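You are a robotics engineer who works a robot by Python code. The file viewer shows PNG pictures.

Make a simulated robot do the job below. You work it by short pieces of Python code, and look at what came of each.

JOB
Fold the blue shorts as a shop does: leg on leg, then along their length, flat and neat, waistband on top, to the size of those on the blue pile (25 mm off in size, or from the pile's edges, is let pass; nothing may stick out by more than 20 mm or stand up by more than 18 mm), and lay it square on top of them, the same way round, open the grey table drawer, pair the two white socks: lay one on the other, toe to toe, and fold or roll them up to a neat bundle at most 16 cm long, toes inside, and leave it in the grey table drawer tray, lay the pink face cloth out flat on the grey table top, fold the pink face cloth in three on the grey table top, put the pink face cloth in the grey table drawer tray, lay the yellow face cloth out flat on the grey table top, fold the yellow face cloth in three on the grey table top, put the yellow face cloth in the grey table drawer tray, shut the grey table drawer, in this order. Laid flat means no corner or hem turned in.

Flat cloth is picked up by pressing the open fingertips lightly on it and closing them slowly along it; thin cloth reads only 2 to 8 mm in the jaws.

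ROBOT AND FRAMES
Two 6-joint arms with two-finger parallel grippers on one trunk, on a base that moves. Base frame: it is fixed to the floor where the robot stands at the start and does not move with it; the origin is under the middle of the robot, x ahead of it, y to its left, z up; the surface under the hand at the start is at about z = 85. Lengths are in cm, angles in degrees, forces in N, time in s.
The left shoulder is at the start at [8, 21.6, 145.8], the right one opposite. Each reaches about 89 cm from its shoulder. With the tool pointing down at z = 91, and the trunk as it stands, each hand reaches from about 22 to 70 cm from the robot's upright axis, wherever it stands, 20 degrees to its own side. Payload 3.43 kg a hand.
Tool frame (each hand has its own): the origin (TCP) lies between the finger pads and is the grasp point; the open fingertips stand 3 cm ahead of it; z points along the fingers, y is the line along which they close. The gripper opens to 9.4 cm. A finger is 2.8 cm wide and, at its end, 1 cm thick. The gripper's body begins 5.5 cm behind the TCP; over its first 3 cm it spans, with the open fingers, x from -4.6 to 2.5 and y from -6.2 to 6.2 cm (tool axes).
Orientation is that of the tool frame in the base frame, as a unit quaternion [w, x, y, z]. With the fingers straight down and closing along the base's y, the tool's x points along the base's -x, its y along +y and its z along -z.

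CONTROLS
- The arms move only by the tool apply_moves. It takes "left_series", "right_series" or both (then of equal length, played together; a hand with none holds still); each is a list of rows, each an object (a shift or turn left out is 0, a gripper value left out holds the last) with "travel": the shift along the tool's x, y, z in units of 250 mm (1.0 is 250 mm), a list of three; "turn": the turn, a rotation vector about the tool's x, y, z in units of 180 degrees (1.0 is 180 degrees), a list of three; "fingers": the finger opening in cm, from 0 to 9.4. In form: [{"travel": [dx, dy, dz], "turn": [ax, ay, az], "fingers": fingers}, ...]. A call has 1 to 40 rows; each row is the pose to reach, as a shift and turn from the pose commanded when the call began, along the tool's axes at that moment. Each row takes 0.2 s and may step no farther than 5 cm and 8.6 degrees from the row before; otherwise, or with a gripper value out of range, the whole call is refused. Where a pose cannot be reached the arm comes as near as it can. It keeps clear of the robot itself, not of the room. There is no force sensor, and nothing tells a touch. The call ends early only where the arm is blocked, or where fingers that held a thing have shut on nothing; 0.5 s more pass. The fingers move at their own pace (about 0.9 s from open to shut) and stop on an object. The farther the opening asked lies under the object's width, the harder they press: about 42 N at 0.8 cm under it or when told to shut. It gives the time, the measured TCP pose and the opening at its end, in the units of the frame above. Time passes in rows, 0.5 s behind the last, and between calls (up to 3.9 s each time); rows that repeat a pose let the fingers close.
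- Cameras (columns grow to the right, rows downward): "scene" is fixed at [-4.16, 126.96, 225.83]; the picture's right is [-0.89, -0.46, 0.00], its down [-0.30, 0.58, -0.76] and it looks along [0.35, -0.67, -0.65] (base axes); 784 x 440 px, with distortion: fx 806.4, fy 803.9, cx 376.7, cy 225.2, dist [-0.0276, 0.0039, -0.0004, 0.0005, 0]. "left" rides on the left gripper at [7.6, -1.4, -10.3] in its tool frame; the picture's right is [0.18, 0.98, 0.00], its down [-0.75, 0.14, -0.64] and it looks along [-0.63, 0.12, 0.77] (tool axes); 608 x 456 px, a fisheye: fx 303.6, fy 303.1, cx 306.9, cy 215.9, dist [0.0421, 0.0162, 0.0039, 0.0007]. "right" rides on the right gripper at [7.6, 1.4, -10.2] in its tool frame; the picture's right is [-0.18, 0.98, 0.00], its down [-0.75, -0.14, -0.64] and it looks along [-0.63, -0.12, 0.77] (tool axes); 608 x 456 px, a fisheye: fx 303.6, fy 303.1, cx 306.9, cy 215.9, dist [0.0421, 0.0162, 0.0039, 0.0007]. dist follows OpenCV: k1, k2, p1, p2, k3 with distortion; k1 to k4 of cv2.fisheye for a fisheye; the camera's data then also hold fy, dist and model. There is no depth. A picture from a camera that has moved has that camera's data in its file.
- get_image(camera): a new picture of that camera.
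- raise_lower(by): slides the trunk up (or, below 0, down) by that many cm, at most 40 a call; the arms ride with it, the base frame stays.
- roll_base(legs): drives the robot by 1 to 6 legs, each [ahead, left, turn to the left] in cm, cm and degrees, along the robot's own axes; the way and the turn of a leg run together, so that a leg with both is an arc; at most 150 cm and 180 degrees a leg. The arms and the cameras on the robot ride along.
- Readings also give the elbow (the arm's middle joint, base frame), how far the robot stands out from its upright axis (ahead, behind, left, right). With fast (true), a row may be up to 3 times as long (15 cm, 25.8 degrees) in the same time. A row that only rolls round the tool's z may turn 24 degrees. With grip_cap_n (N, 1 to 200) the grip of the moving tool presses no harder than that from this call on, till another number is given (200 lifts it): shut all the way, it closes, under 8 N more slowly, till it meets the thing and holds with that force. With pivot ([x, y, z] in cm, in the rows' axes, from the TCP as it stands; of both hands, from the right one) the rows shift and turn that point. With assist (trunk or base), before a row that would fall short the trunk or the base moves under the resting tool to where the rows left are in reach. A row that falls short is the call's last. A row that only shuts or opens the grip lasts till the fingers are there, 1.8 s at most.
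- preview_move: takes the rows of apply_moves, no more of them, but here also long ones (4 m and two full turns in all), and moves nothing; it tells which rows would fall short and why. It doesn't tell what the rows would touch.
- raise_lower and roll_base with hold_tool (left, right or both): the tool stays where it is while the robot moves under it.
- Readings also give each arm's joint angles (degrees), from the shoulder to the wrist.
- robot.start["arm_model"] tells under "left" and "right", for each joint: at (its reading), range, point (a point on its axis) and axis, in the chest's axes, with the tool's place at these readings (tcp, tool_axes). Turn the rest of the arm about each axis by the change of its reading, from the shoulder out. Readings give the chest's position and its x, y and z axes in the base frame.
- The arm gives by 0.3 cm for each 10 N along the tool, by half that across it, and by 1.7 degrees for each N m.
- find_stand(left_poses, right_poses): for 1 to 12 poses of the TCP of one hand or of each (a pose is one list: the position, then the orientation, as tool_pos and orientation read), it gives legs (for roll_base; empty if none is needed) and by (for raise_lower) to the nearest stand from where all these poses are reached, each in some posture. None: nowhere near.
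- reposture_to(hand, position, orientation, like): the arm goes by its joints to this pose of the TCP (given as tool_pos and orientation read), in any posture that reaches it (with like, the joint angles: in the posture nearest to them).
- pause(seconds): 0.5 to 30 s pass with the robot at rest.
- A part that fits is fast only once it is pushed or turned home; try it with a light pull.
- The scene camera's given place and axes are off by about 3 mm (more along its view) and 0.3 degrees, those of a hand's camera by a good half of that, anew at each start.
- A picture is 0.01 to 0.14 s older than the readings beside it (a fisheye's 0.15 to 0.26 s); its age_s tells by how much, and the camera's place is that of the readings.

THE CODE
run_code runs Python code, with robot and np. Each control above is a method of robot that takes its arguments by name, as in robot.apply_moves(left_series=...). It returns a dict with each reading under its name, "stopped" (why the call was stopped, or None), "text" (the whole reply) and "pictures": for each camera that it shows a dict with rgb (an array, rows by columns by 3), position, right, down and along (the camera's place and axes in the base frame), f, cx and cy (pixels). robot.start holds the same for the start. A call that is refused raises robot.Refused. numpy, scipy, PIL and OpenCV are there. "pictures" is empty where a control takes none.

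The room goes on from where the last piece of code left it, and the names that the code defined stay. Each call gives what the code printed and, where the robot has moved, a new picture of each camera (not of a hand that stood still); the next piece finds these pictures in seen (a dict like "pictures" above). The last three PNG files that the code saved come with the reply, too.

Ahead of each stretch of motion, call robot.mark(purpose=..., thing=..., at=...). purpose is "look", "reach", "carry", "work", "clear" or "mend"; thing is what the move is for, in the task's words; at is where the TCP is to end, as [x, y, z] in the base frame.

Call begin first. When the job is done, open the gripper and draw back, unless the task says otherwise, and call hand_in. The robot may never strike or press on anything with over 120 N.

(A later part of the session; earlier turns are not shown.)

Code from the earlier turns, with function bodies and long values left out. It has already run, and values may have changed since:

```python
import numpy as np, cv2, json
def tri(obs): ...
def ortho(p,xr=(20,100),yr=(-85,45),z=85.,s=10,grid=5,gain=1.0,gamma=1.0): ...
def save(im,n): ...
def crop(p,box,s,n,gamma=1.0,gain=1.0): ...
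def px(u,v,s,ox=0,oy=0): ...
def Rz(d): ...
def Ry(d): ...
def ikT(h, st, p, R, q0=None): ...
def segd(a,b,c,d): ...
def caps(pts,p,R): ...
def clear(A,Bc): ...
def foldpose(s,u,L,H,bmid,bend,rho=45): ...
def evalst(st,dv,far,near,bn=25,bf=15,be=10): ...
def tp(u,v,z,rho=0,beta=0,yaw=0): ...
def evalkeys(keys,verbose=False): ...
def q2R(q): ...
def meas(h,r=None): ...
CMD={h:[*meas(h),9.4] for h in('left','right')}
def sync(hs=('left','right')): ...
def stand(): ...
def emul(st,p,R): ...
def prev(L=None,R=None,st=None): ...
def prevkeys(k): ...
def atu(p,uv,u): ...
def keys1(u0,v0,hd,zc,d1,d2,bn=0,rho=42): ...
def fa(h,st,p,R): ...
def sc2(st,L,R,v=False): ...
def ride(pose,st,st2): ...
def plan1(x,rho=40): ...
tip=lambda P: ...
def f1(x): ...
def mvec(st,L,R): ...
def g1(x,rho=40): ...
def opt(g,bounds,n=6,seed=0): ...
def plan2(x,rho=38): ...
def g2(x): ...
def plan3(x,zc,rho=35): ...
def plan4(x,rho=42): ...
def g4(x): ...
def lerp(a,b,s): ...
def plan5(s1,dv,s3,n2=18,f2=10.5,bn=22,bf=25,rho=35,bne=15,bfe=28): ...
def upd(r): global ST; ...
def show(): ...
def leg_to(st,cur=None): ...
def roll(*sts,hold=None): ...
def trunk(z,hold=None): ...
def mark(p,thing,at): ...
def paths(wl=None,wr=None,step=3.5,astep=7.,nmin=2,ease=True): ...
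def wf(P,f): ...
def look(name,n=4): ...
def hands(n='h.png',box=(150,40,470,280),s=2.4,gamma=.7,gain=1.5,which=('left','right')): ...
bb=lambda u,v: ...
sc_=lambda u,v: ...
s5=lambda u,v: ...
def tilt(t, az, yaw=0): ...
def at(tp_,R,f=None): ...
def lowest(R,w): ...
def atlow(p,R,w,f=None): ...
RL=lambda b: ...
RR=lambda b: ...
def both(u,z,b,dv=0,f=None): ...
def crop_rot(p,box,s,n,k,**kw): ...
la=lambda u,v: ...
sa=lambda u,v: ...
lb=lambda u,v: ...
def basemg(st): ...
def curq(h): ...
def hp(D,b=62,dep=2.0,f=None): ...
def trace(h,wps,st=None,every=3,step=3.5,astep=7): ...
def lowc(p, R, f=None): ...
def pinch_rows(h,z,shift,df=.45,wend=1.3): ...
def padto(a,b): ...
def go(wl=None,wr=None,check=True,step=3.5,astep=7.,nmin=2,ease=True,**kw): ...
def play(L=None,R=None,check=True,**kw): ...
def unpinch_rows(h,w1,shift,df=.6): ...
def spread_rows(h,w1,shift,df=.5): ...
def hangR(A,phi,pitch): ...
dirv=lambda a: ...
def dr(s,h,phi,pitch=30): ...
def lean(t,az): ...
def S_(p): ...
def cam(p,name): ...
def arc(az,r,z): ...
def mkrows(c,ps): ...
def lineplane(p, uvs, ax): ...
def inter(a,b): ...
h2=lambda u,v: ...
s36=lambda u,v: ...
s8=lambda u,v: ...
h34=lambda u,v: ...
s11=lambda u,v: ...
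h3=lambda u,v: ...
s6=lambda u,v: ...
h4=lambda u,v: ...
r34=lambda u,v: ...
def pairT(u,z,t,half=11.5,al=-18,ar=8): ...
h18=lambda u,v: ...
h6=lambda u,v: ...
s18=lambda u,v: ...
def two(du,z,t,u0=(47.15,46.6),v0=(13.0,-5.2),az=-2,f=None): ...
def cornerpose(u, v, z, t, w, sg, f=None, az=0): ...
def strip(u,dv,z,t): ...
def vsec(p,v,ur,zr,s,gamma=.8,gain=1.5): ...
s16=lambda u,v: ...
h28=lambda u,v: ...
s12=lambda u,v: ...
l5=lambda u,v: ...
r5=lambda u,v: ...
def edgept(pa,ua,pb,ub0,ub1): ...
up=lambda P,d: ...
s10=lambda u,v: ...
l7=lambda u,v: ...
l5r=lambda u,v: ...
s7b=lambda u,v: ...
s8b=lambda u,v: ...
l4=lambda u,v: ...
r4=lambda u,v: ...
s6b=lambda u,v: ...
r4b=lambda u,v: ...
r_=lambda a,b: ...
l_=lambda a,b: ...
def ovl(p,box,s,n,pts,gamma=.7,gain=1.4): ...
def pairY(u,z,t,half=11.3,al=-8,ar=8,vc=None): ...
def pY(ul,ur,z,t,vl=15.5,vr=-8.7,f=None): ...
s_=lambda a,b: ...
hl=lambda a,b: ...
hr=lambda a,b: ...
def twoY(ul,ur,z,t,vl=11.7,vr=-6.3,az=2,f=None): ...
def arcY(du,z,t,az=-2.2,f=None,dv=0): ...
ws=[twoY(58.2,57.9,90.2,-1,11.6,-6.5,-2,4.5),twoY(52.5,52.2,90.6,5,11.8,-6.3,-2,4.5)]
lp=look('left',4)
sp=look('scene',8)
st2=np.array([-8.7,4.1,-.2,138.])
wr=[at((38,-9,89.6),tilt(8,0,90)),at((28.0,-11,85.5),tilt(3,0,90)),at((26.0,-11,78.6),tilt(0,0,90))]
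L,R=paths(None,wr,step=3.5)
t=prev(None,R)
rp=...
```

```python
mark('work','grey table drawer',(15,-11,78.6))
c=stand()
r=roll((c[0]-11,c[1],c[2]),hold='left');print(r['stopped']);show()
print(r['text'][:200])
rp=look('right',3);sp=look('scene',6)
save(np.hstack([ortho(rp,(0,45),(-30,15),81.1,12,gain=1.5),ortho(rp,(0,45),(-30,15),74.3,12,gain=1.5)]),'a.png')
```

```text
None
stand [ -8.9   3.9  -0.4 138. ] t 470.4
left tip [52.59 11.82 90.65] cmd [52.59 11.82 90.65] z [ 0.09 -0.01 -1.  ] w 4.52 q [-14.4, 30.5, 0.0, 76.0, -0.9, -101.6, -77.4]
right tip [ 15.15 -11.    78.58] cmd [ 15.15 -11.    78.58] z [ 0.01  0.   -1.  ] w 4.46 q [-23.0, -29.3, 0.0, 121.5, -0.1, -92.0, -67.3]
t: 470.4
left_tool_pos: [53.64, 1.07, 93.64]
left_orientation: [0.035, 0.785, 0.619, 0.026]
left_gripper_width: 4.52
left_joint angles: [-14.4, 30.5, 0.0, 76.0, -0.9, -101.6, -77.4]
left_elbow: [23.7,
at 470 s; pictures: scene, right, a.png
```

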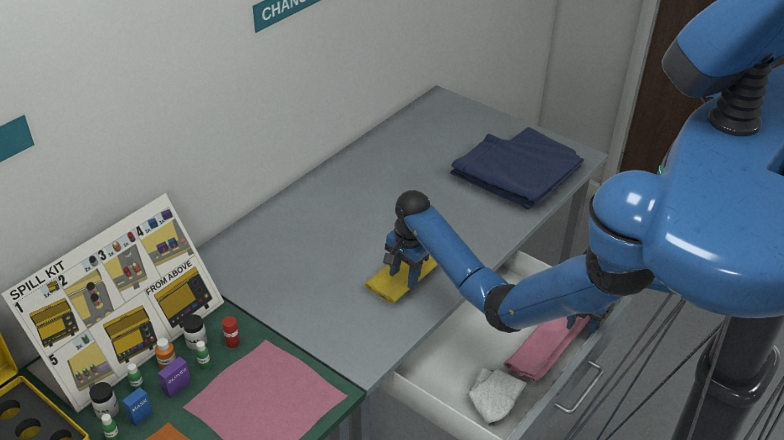

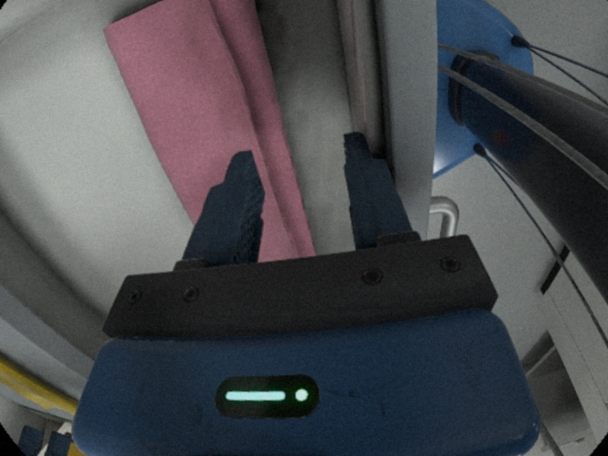

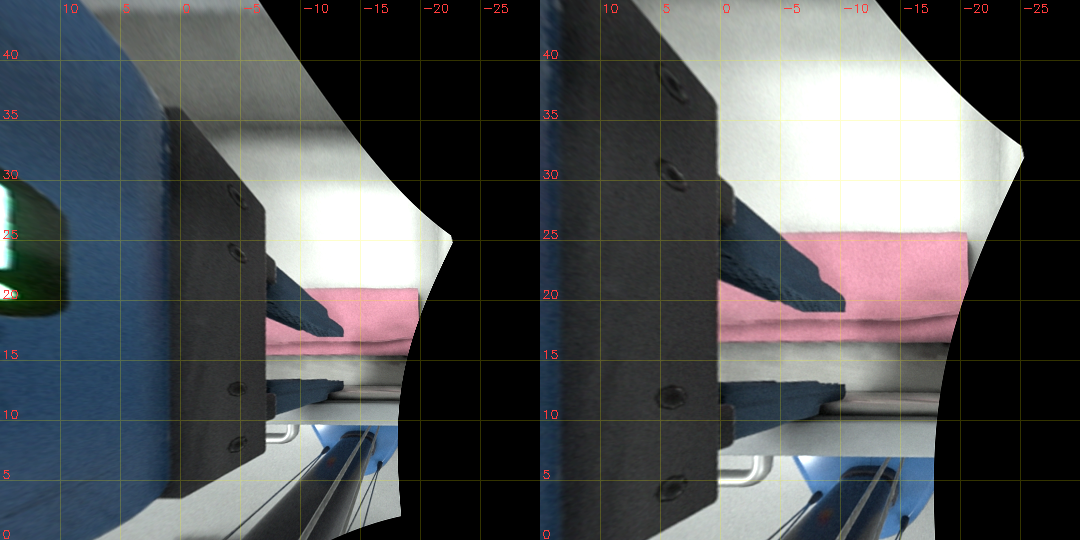

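```python
DOPEN=33.2
def cornerY(ul,ur,z,t,w,f=None,vl=11.8,vr=-6.3,az=-2):
    a=Rz(az)@np.array([np.cos(np.radians(t)),0,np.sin(np.radians(t))])
    return [at(np.array([u,v,z])-a*w/2,tilt(t,az,y),f) for u,v,y in((ul,vl,-90),(ur,vr,90))]
pre=cornerY(54.95,54.65,89.5,13,4.5)
wr=[at((16.6,-11,82.5),tilt(2,0,90)),at((21,-10.3,87.3),tilt(6,0,90)),at((37,-8,90.3),tilt(11,-1,90)),pre[1]]
P=CMD['left'];wl=[(P[0],P[1]),(P[0],P[1]),(P[0],P[1]),pre[0]]
for a,b in zip(wl,wr): sc2(stand(),a[:2],b[:2],True)
mark('reach','yellow face cloth',tip(pre[1]))
go(wl,wr,step=3.8);show()
rp=look('right',4);lp=look('left',4)
save(np.hstack([ortho(lp,(45,68),(-15,22),86.2,20,gain=1.4),ortho(rp,(45,68),(-15,22),86.2,20,gain=1.4)]),'a.png')
```

```text
{'reach': 20, 'yawin': 40, 'yawout': 121, 'el': 71, 'wr': 13, 'sh': 96} {'reach': 63, 'yawin': 32, 'yawout': 129, 'el': 19, 'wr': 17, 'sh': 38} base 5.2 clr 18.8
{'reach': 20, 'yawin': 40, 'yawout': 121, 'el': 71, 'wr': 13, 'sh': 96} {'reach': 68, 'yawin': 33, 'yawout': 128, 'el': 15, 'wr': 10, 'sh': 44} base 5.2 clr 17.7
{'reach': 20, 'yawin': 40, 'yawout': 121, 'el': 71, 'wr': 13, 'sh': 96} {'reach': 51, 'yawin': 37, 'yawout': 124, 'el': 32, 'wr': 8, 'sh': 68} base 5.2 clr 12.7
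{'reach': 24, 'yawin': 39, 'yawout': 122, 'el': 66, 'wr': 21, 'sh': 91} {'reach': 25, 'yawin': 40, 'yawout': 121, 'el': 65, 'wr': 21, 'sh': 90} base 5.2 clr 6.1
stand [ -8.9   3.9  -0.4 138. ] t 473.6
left tip [52.8  11.86 88.99] cmd [52.76 11.88 88.99] z [ 0.22 -0.01 -0.97] w 4.52 q [-15.1, 24.7, 0.0, 81.4, -2.8, -93.4, -76.9]
right tip [52.48 -6.19 88.98] cmd [52.46 -6.22 88.99] z [ 0.22 -0.01 -0.97] w 4.5 q [-14.0, 23.9, 0.0, 82.7, -3.5, -94.1, -75.1]
at 474 s; pictures: scene, right, left, a.png
```

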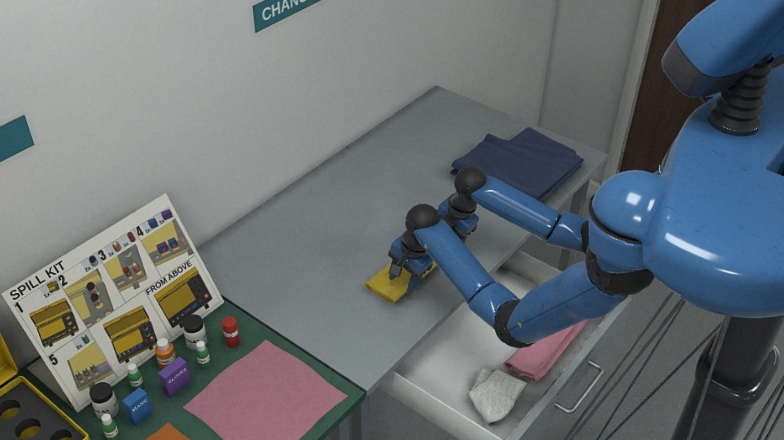

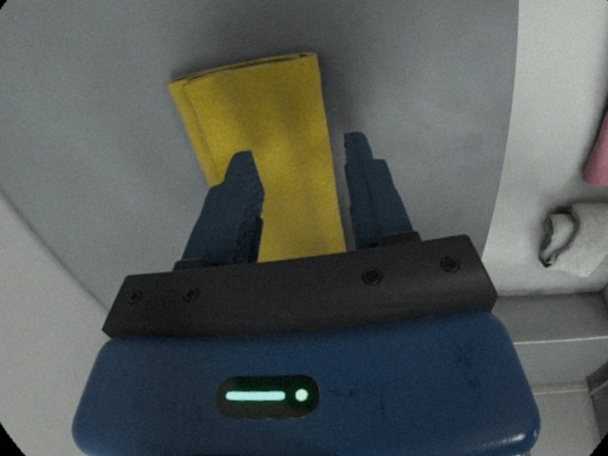

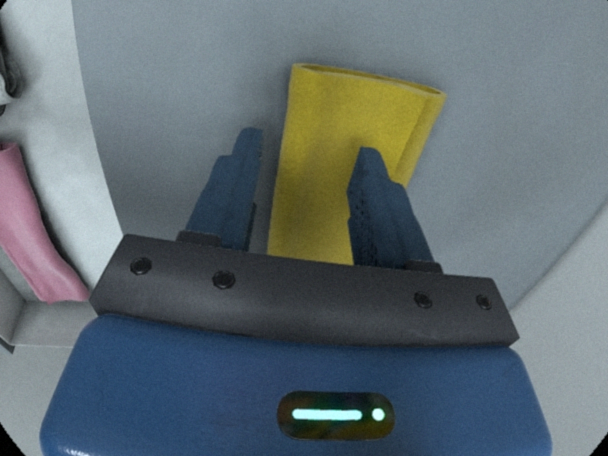

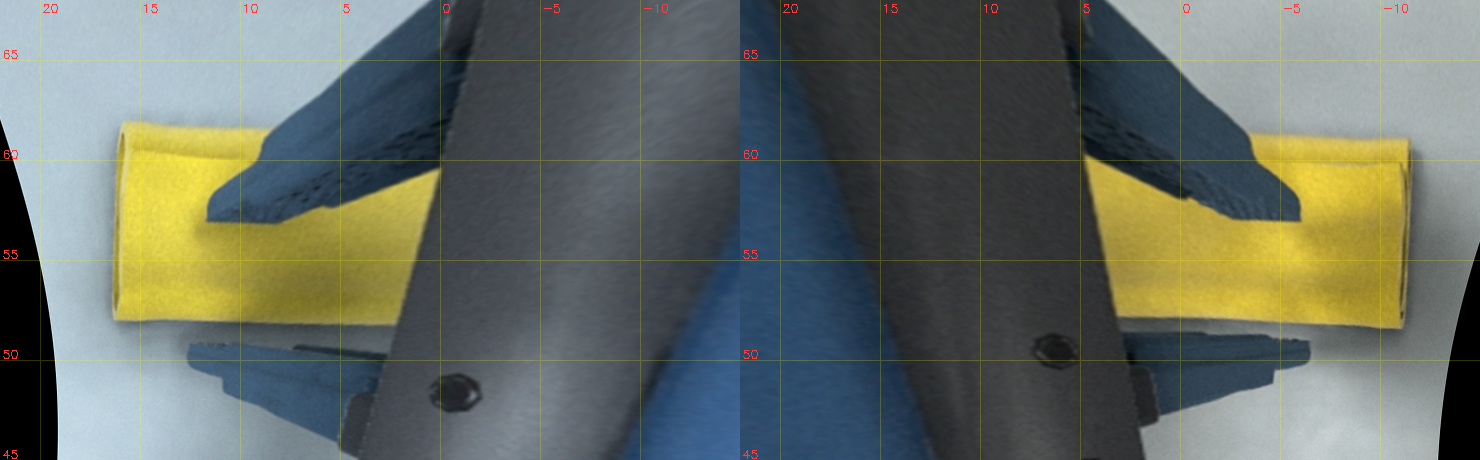

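```python
ul,ur=55.15,54.8
w=cornerY(ul,ur,86.0,13,4.5)
mark('reach','yellow face cloth',tip(w[0]))
go([w[0]],[w[1]],step=1.2);show()
ws=list(np.arange(4.1,1.8,-.4))+[0,0,0];L=[];R=[];pw=4.5
for x in ws:
    wm=max((pw+max(x,pw-.8))/2,1.4);t=13+7*min(1,(4.5-wm)/2.6)
    a,b=cornerY(ul,ur,86.0,t,wm,float(x));L.append(a);R.append(b);pw=x if x>0 else max(pw-.8,1.0)
play(L,R);show()
hands('h.png',(150,40,470,280),2.4,.8,1.4)
```

```text
stand [ -8.9   3.9  -0.4 138. ] t 474.7
left tip [52.98 11.91 85.78] cmd [52.96 11.88 85.49] z [ 0.23 -0.01 -0.97] w 4.52 q [-15.0, 24.5, 0.0, 75.9, -2.8, -87.5, -76.7]
right tip [52.59 -6.16 85.75] cmd [52.61 -6.22 85.49] z [ 0.23 -0.01 -0.97] w 4.48 q [-13.9, 23.5, 0.0, 77.3, -3.5, -88.2, -74.8]
stand [ -8.9   3.9  -0.4 138. ] t 476.9
left tip [54.54 11.79 86.04] cmd [54.49 11.82 85.76] z [ 0.34 -0.02 -0.94] w 0.72 q [-15.4, 22.4, 0.0, 78.2, -4.5, -81.1, -76.4]
right tip [54.08 -6.17 85.86] cmd [54.14 -6.28 85.76] z [ 0.34 -0.01 -0.94] w 0.74 q [-14.2, 21.2, 0.0, 79.6, -5.1, -81.5, -74.5]
at 477 s; pictures: scene, right, left, h.png
```

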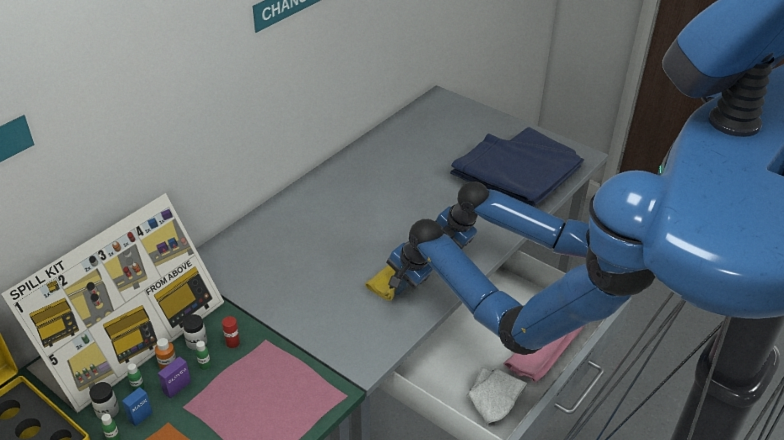

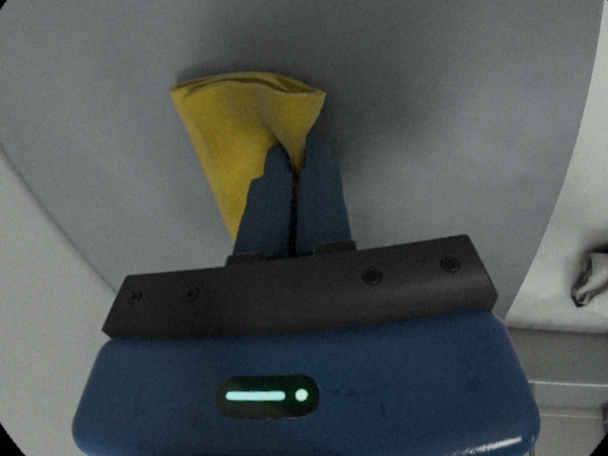

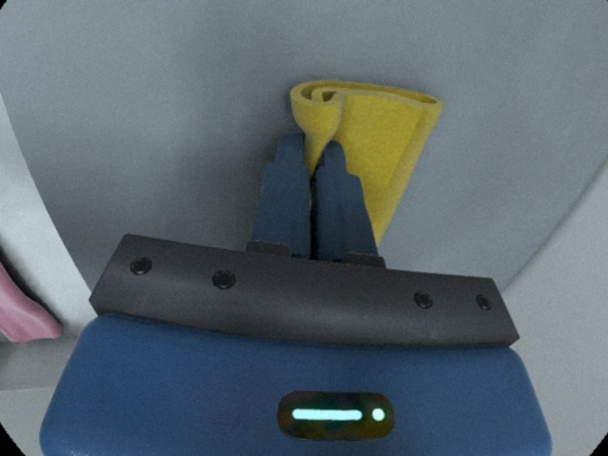

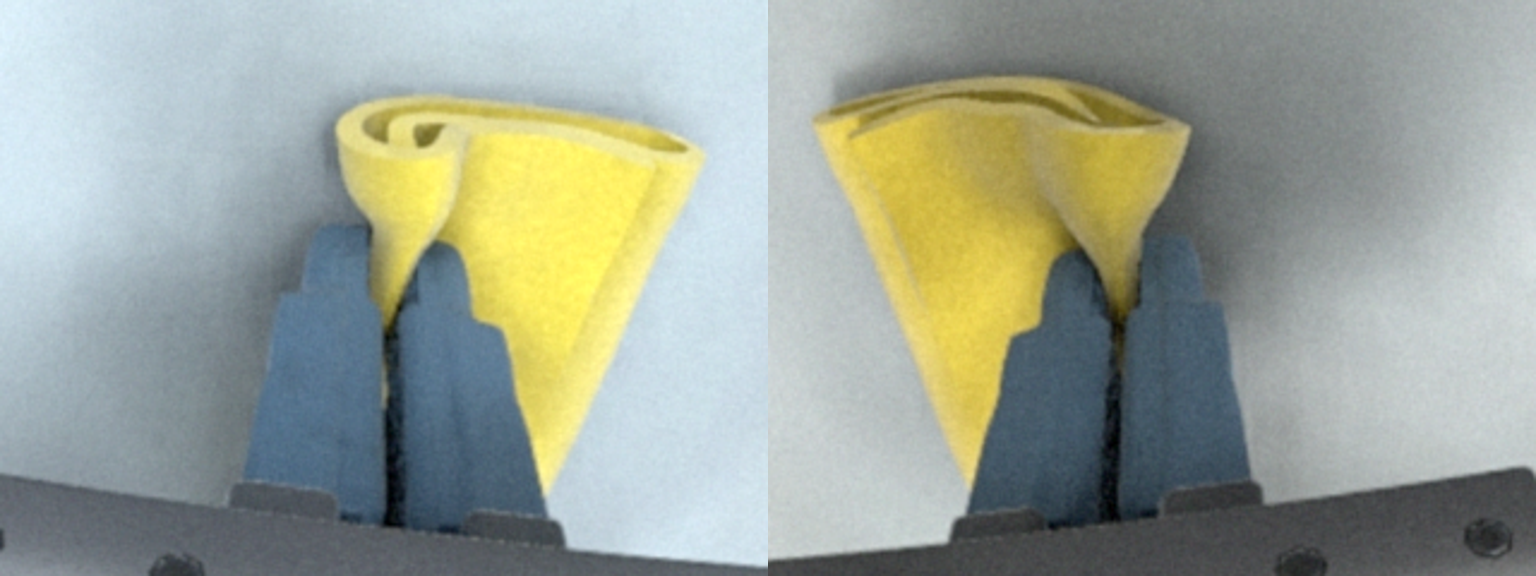

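```python
def stripY(u,dv,z,t,f=None,az=0,du=.17): return at((u+du,11.82+dv,z),tilt(t,az,-90),f),at((u-du,-6.28+dv,z),tilt(t,az,90),f)
ws=[stripY(54.0,0,89,22,az=-2),stripY(51.5,-.8,94.0,24,az=-1,du=.1),stripY(46,-3,95,25,du=0)]
for w in ws: sc2(stand(),w[0][:2],w[1][:2],True)
mark('carry','yellow face cloth',(28,2,75))
go([w[0] for w in ws],[w[1] for w in ws],step=2.0);show()
rp=look('right',4);lp=look('left',4);sp=look('scene',6)
hands('h.png',(150,20,470,280),2.4,.8,1.4)
crop(sp,(370,220,530,330),6,'c.png',.8,1.2)
save(np.hstack([ortho(lp,(10,45),(-30,32),74.3,12,gain=1.5),ortho(rp,(10,45),(-30,32),74.3,12,gain=1.5)]),'a.png')
```

```text
{'reach': 26, 'yawin': 38, 'yawout': 123, 'el': 62, 'wr': 30, 'sh': 87} {'reach': 27, 'yawin': 39, 'yawout': 122, 'el': 61, 'wr': 30, 'sh': 86} base 5.2 clr 6.1
{'reach': 36, 'yawin': 36, 'yawout': 125, 'el': 49, 'wr': 22, 'sh': 84} {'reach': 38, 'yawin': 39, 'yawout': 122, 'el': 47, 'wr': 21, 'sh': 83} base 5.2 clr 6.1
{'reach': 45, 'yawin': 30, 'yawout': 131, 'el': 38, 'wr': 18, 'sh': 78} {'reach': 49, 'yawin': 41, 'yawout': 120, 'el': 34, 'wr': 18, 'sh': 75} base 5.2 clr 6.1
stand [ -8.9   3.9  -0.4 138. ] t 479.3
left tip [46.08  8.82 94.99] cmd [46.    8.82 95.  ] z [ 0.41  0.   -0.91] w 0.72 q [-23.8, 12.4, 0.0, 108.3, -9.9, -98.0, -69.1]
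right tip [46.08 -9.21 94.97] cmd [46.   -9.28 95.  ] z [ 0.42  0.   -0.91] w 0.74 q [-13.1, 8.7, 0.0, 113.2, -5.3, -97.4, -78.8]
at 480 s; pictures: scene, right, left, h.png, c.png, a.png
```

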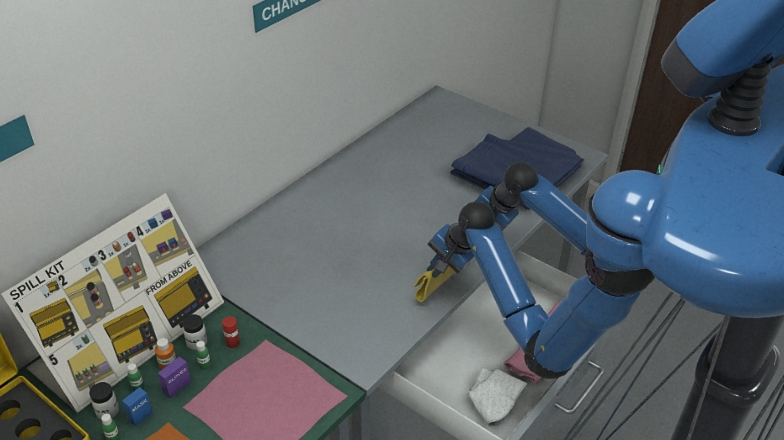

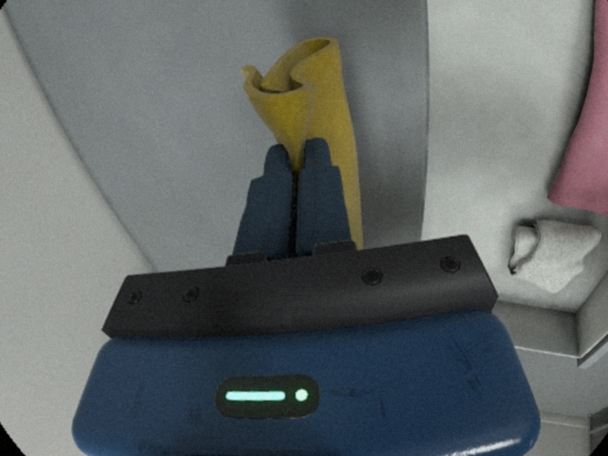

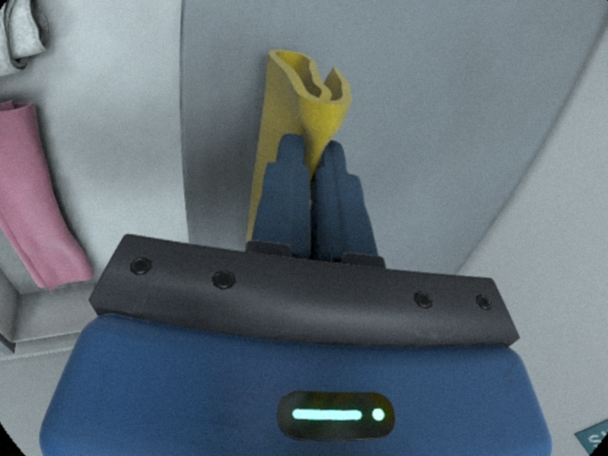

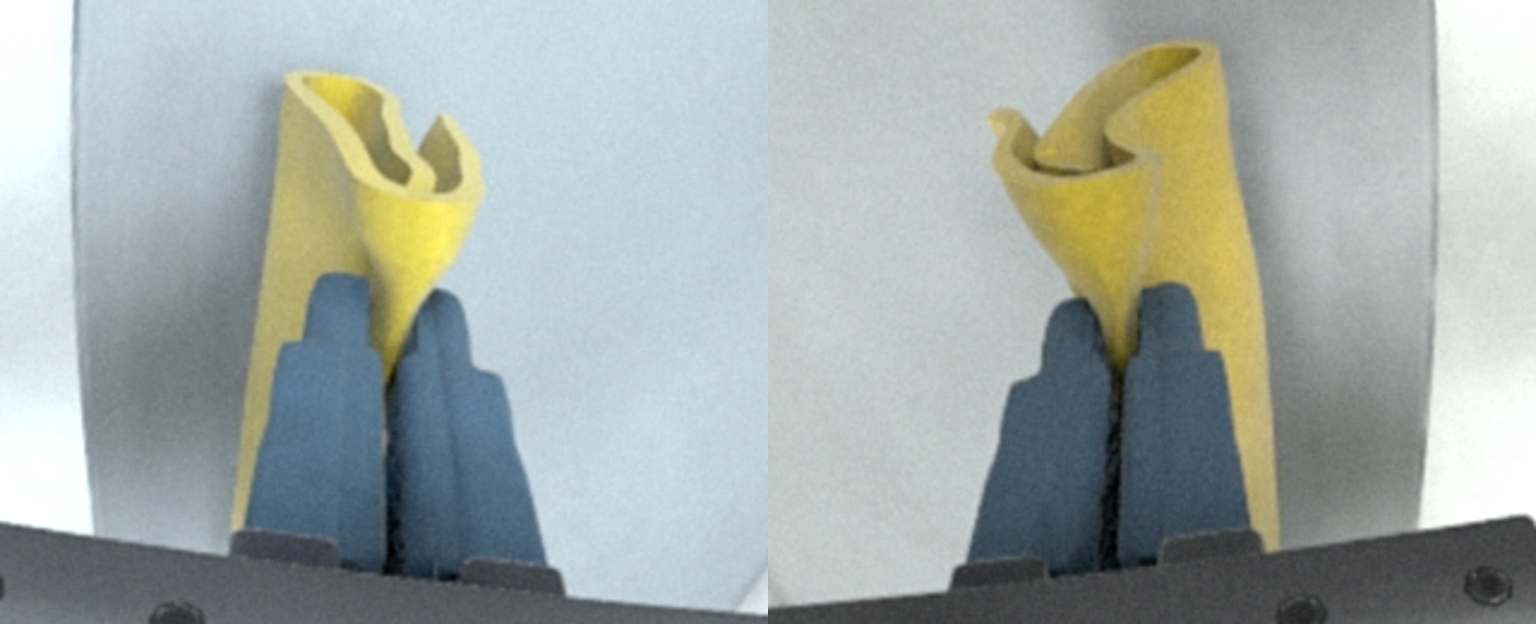

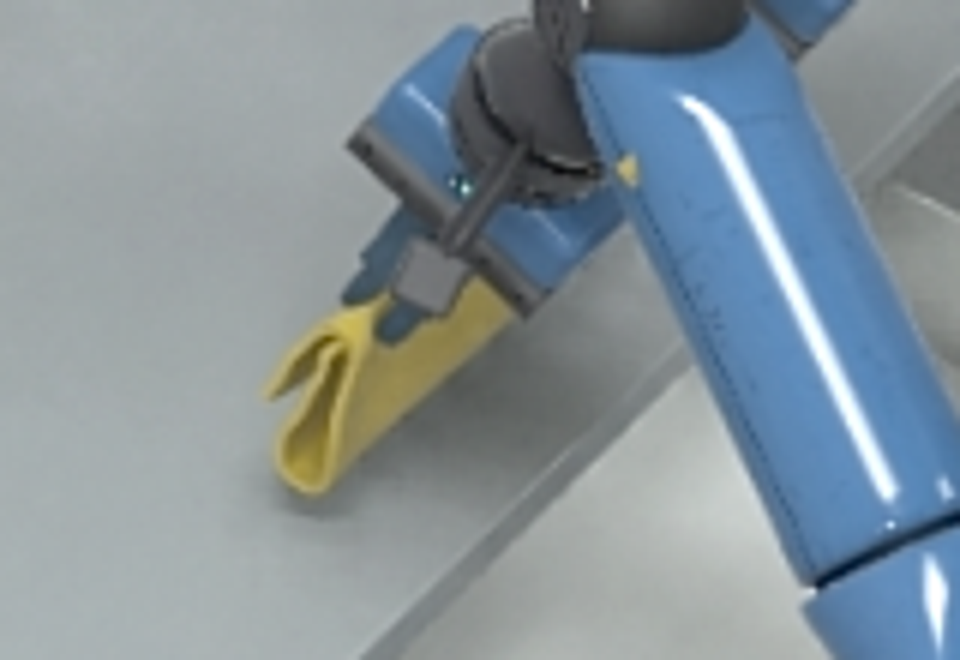

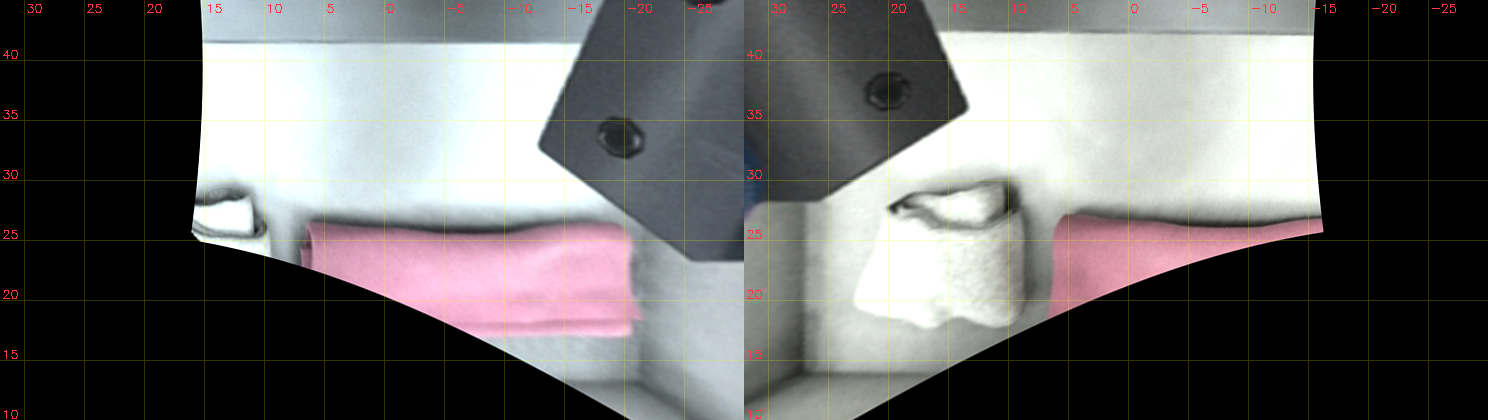

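```python
show()
sp=look('scene',8);lp=look('left',4);rp=look('right',4)
s_=lambda a,b:px(a,b,6,370,220);hl=lambda a,b:px(a,b,2.4,150,20)
print('loop bottom',tri([(sp,s_(312,492)),(lp,hl(300,73))]))
print('top hem',tri([(sp,s_(267,397)),(lp,hl(442,115))]))
save(vsec(sp,13.3,(38,54),(83,100),45),'c.png')
DV=-9.6
for tz in (138,142,146):
    st=np.r_[stand()[:3],tz]
    print(tz,[round(sc2(st,*[x[:2] for x in stripY(u,dv,z,t,du=0)])) for u,dv,z,t in[(46,-3,95,25),(38,-7,94,25),(35.5,DV,88,27),(38.5,DV,81.5,32),(34,DV,77,30),(30,DV,74.6,25),(30,DV,74.6,30),(29,DV,74.6,35),(27.5,DV,77,25),(26,DV,88,10)]])
for t in (25,30,35):
    a,b=stripY(29.5,DV,74.6,t,du=0);sc2(stand(),a[:2],b[:2],True)
```

```text
stand [ -8.9   3.9  -0.4 138. ] t 479.3
left tip [46.08  8.82 94.99] cmd [46.    8.82 95.  ] z [ 0.41  0.   -0.91] w 0.72 q [-23.8, 12.4, 0.0, 108.3, -9.9, -98.0, -69.1]
right tip [46.08 -9.21 94.97] cmd [46.   -9.28 95.  ] z [ 0.42  0.   -0.91] w 0.74 q [-13.1, 8.7, 0.0, 113.2, -5.3, -97.4, -78.8]
loop bottom (array([46.2 , 13.01, 87.7 ]), [array([-0.6, -0.3]), array([-2.2,  0.2])])
top hem (array([48.36, 13.13, 91.67]), [array([-0.1, -0.1]), array([-0.4, -0.1])])
138 [10, 10, 10, 10, 9, 6, 4, 0, 3, 8]
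142 [10, 10, 10, 10, 9, 6, 4, 0, 3, 9]
146 [10, 10, 10, 10, 9, 6, 4, 0, 3, 9]
{'reach': 32, 'yawin': 6, 'yawout': 155, 'el': 54, 'wr': 45, 'sh': 59} {'reach': 43, 'yawin': 48, 'yawout': 113, 'el': 41, 'wr': 56, 'sh': 44} base 5.2 clr 6.1
{'reach': 32, 'yawin': 3, 'yawout': 158, 'el': 54, 'wr': 48, 'sh': 58} {'reach': 43, 'yawin': 48, 'yawout': 113, 'el': 41, 'wr': 64, 'sh': 41} base 5.2 clr 6.1
{'reach': 32, 'yawin': 0, 'yawout': 161, 'el': 55, 'wr': 51, 'sh': 56} {'reach': 42, 'yawin': 47, 'yawout': 114, 'el': 42, 'wr': 72, 'sh': 39} base 5.2 clr 6.1
at 480 s; pictures: c.png
```

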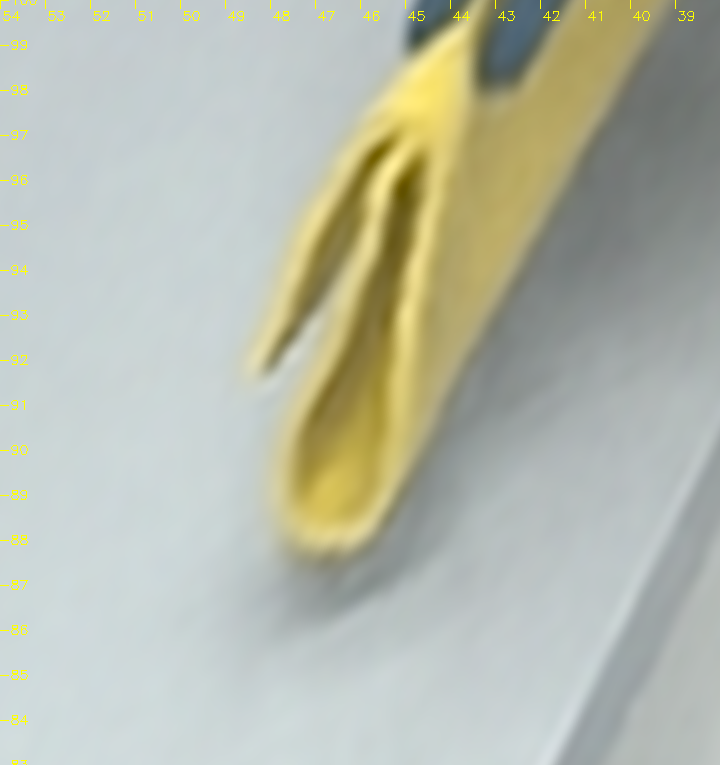

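```python
ws=[stripY(*x,du=0) for x in[(38.5,-7,94.3,25),(35.9,DV,89,27),(36.9,DV,84,30),(38.7,DV,80.9,32),(36.4,DV,78.6,31),(33.5,DV,76.0,28),(31.2,DV,74.0,25)]]
for w in ws: sc2(stand(),w[0][:2],w[1][:2],True)
L,R=paths([w[0] for w in ws],[w[1] for w in ws],step=1.9)
print(np.array([tip(x) for x in L]).round(1).T)
mark('carry','yellow face cloth',tip(ws[-1][0]));play(L,R);show()
rp=look('right',4);lp=look('left',4);sp=look('scene',6)
hands('h.png',(130,20,490,280),2.1,.8,1.4)
crop(sp,(420,270,580,400),6,'c.png',.8,1.2)
```

```text
{'reach': 52, 'yawin': 19, 'yawout': 142, 'el': 30, 'wr': 15, 'sh': 71} {'reach': 62, 'yawin': 45, 'yawout': 116, 'el': 20, 'wr': 17, 'sh': 62} base 5.2 clr 6.1
{'reach': 47, 'yawin': 13, 'yawout': 148, 'el': 36, 'wr': 24, 'sh': 66} {'reach': 60, 'yawin': 50, 'yawout': 111, 'el': 23, 'wr': 31, 'sh': 53} base 5.2 clr 6.1
{'reach': 40, 'yawin': 13, 'yawout': 148, 'el': 44, 'wr': 36, 'sh': 65} {'reach': 51, 'yawin': 49, 'yawout': 112, 'el': 31, 'wr': 44, 'sh': 51} base 5.2 clr 6.1
{'reach': 34, 'yawin': 14, 'yawout': 147, 'el': 52, 'wr': 44, 'sh': 66} {'reach': 45, 'yawin': 50, 'yawout': 111, 'el': 39, 'wr': 52, 'sh': 53} base 5.2 clr 6.1
{'reach': 33, 'yawin': 12, 'yawout': 149, 'el': 53, 'wr': 46, 'sh': 64} {'reach': 43, 'yawin': 49, 'yawout': 112, 'el': 40, 'wr': 55, 'sh': 50} base 5.2 clr 6.1
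{'reach': 31, 'yawin': 9, 'yawout': 152, 'el': 55, 'wr': 46, 'sh': 62} {'reach': 42, 'yawin': 49, 'yawout': 112, 'el': 42, 'wr': 56, 'sh': 48} base 5.2 clr 6.1
{'reach': 30, 'yawin': 8, 'yawout': 153, 'el': 57, 'wr': 46, 'sh': 61} {'reach': 40, 'yawin': 49, 'yawout': 112, 'el': 44, 'wr': 56, 'sh': 46} base 5.2 clr 6.1
[[44.8 43.7 42.5 41.3 40.1 38.9 37.9 36.9 36.1 35.9 36.3 36.9 38.  38.7 37.4 36.  34.9 33.8 32.9 32.  31.2]
 [ 8.3  7.7  7.2  6.5  5.9  5.1  4.3  3.3  2.4  2.2  2.2  2.2  2.2  2.2  2.2  2.2  2.2  2.2  2.2  2.2  2.2]
 [95.  95.  94.9 94.8 94.6 94.4 93.9 92.5 90.4 88.4 86.2 84.2 82.3 80.7 79.4 78.2 77.2 76.3 75.5 74.7 74. ]]
stand [ -8.9   3.9  -0.4 138. ] t 484.6
left tip [31.28  2.18 74.12] cmd [31.2   2.22 74.  ] z [ 0.43 -0.01 -0.9 ] w 0.72 q [-46.2, -5.0, 0.0, 90.4, -19.4, -68.3, -39.0]
right tip [ 31.17 -15.84  74.06] cmd [ 31.2  -15.88  74.  ] z [ 0.43 -0.01 -0.9 ] w 0.72 q [-5.3, -20.0, 0.0, 103.3, -2.7, -58.0, -84.1]
at 485 s; pictures: scene, right, left, h.png, c.png
```

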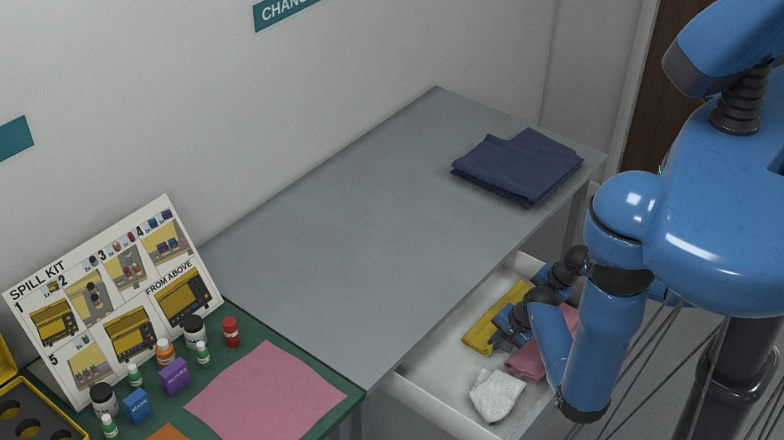

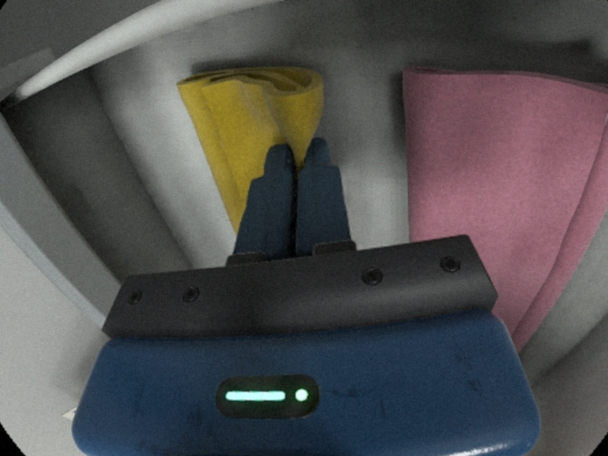

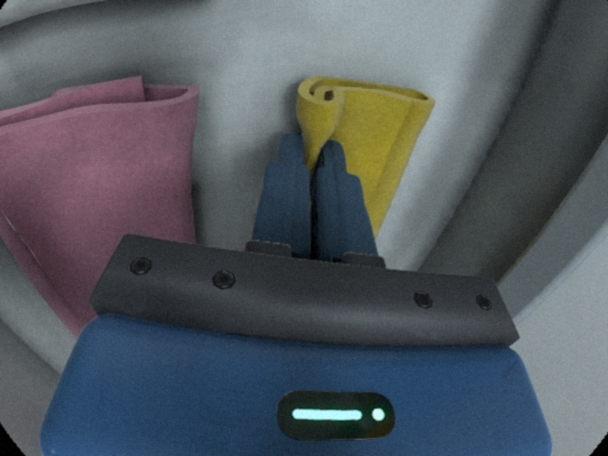

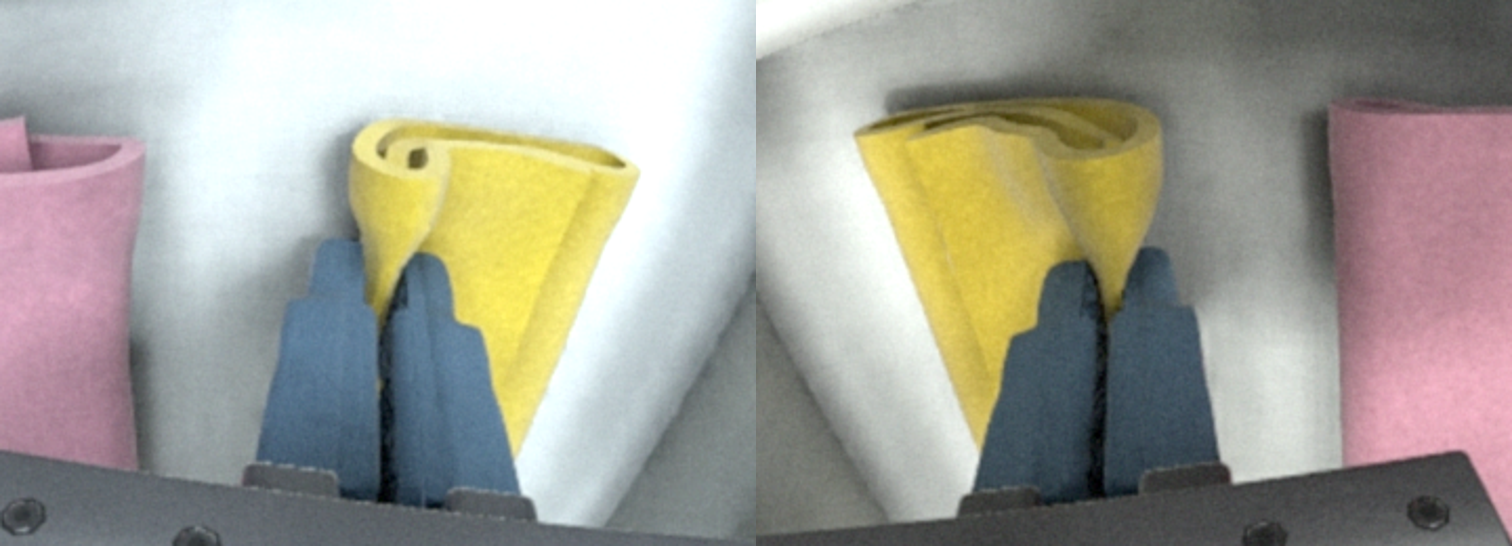

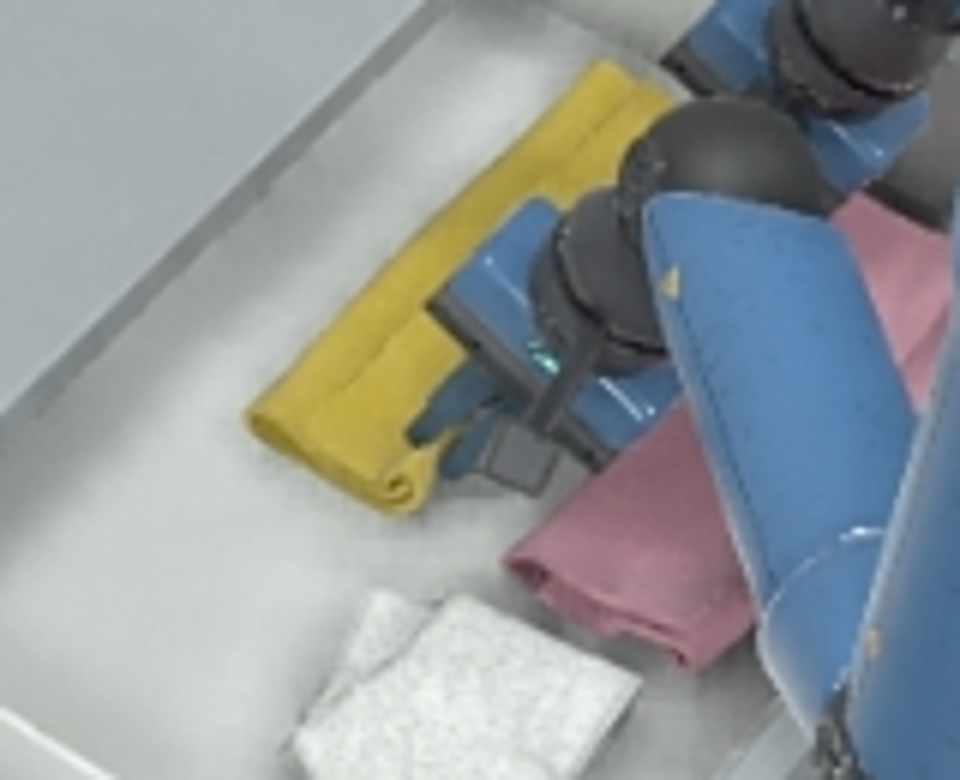

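```python
show()
L=[];R=[];pw=.72
for x in [1.4,2.1,2.8,3.4,4.0,None]:
    xx=pw if x is None else x;wm=(pw+xx)/2;t=25-14*min(1,(wm-.72)/3.0)
    a,b=cornerY(31.6,31.6,74.2,t,wm,x,2.22,-15.88,0);L.append(a);R.append(b);pw=xx
mark('clear','yellow face cloth',tip(L[-1]));play(L,R);show()
sp=look('scene',6)
hands('h.png',(130,20,490,280),2.1,.8,1.4)
crop(sp,(420,270,580,400),6,'c.png',.8,1.2)
```

```text
stand [ -8.9   3.9  -0.4 138. ] t 484.6
left tip [31.28  2.18 74.12] cmd [31.2   2.22 74.  ] z [ 0.43 -0.01 -0.9 ] w 0.72 q [-46.2, -5.0, 0.0, 90.4, -19.4, -68.3, -39.0]
right tip [ 31.17 -15.84  74.06] cmd [ 31.2  -15.88  74.  ] z [ 0.43 -0.01 -0.9 ] w 0.72 q [-5.3, -20.0, 0.0, 103.3, -2.7, -58.0, -84.1]
stand [ -8.9   3.9  -0.4 138. ] t 486.2
left tip [29.69  2.19 73.82] cmd [29.64  2.22 73.82] z [ 0.19 -0.   -0.98] w 4.02 q [-41.5, -0.8, 0.0, 88.8, -7.4, -79.8, -47.1]
right tip [ 29.69 -15.89  73.87] cmd [ 29.64 -15.88  73.82] z [ 0.19  0.   -0.98] w 4.02 q [-4.2, -14.3, 0.0, 101.9, -0.7, -76.7, -86.0]
at 486 s; pictures: scene, right, left, h.png, c.png
```

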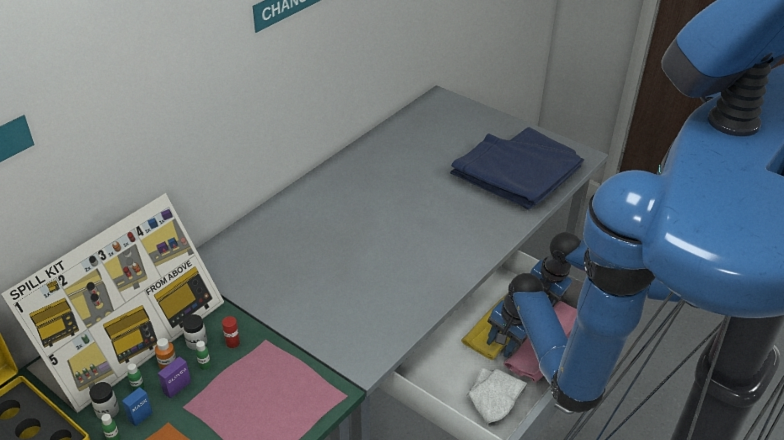

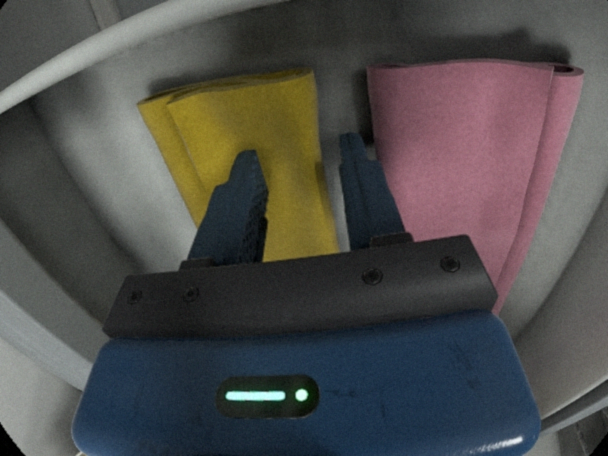

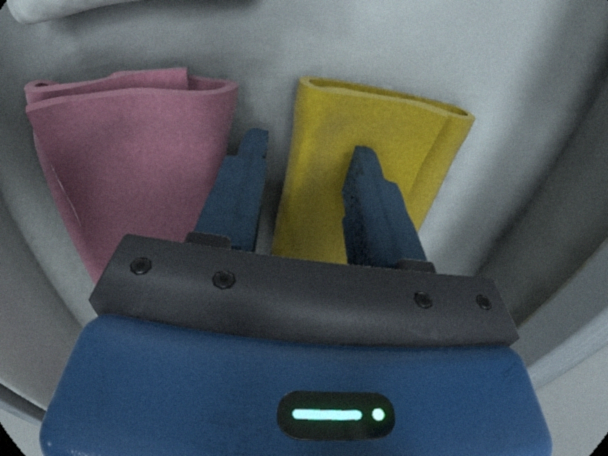

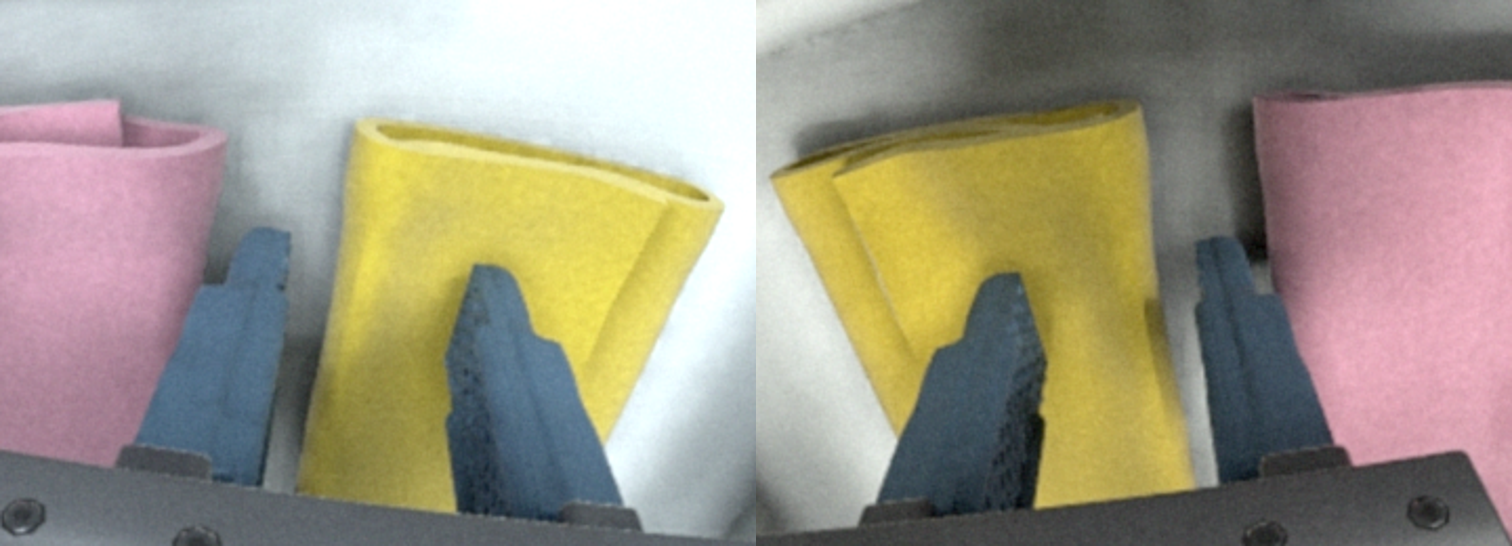

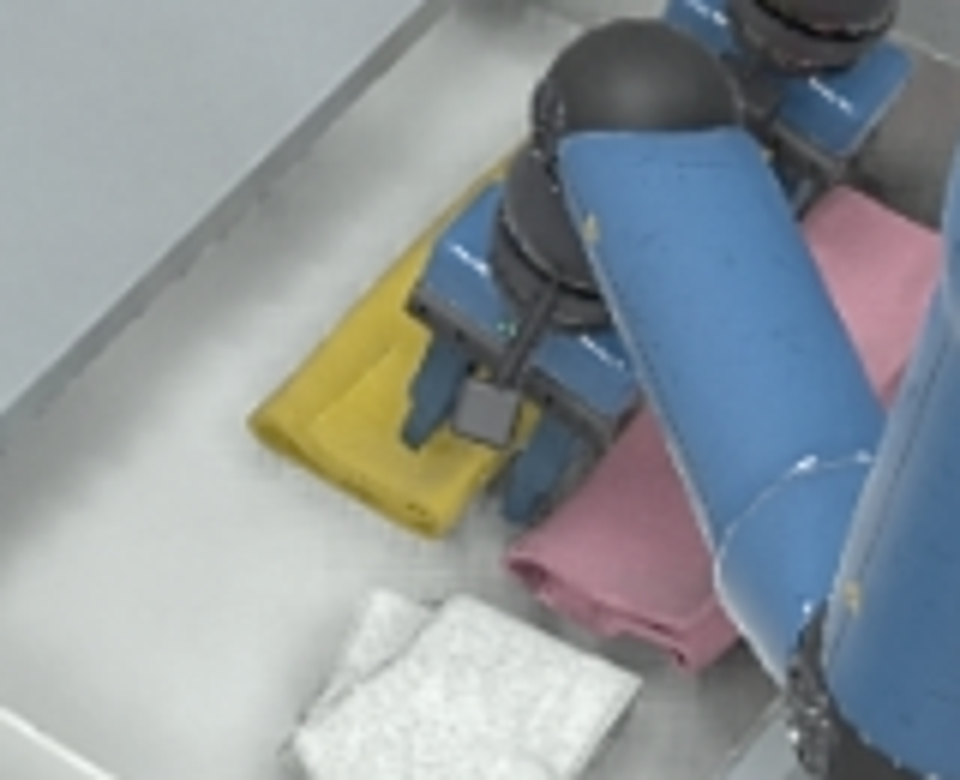

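```python
wl=[at((29.2,2.3,77.5),tilt(11,0,-90)),at((26,9,87),tilt(8,0,-90))]
wr=[at((29.2,-15.9,77.5),tilt(11,0,90)),at((28,-16,88),tilt(11,0,90))]
for a,b in zip(wl,wr): sc2(stand(),a[:2],b[:2],True)
mark('clear','yellow face cloth',tip(wl[-1]));go(wl,wr,step=2.6);show()
rp=look('right',6);lp=look('left',6);sp=look('scene',8)
save(np.hstack([ortho(lp,(5,45),(-26,30),74.2,13,gain=1.6,gamma=.85),ortho(rp,(5,45),(-26,30),74.2,13,gain=1.6,gamma=.85)]),'a.png')
crop(sp,(420,260,620,440),5,'c.png',.8,1.2)
```

```text
{'reach': 35, 'yawin': 12, 'yawout': 149, 'el': 50, 'wr': 28, 'sh': 64} {'reach': 46, 'yawin': 49, 'yawout': 112, 'el': 38, 'wr': 32, 'sh': 51} base 5.2 clr 6.2
{'reach': 57, 'yawin': 20, 'yawout': 141, 'el': 25, 'wr': 9, 'sh': 57} {'reach': 64, 'yawin': 50, 'yawout': 111, 'el': 19, 'wr': 13, 'sh': 51} base 5.2 clr 13.0
stand [ -8.9   3.9  -0.4 138. ] t 488.0
left tip [26.01  8.97 87.01] cmd [26.  9. 87.] z [ 0.14 -0.   -0.99] w 4.0 q [-34.6, -9.2, 0.0, 121.6, -4.6, -105.7, -56.5]
right tip [ 28.   -15.93  88.05] cmd [ 28. -16.  88.] z [ 0.19  0.   -0.98] w 4.02 q [-4.3, -15.5, 0.0, 128.6, -0.7, -102.1, -86.2]
at 488 s; pictures: scene, right, left, a.png, c.png
```

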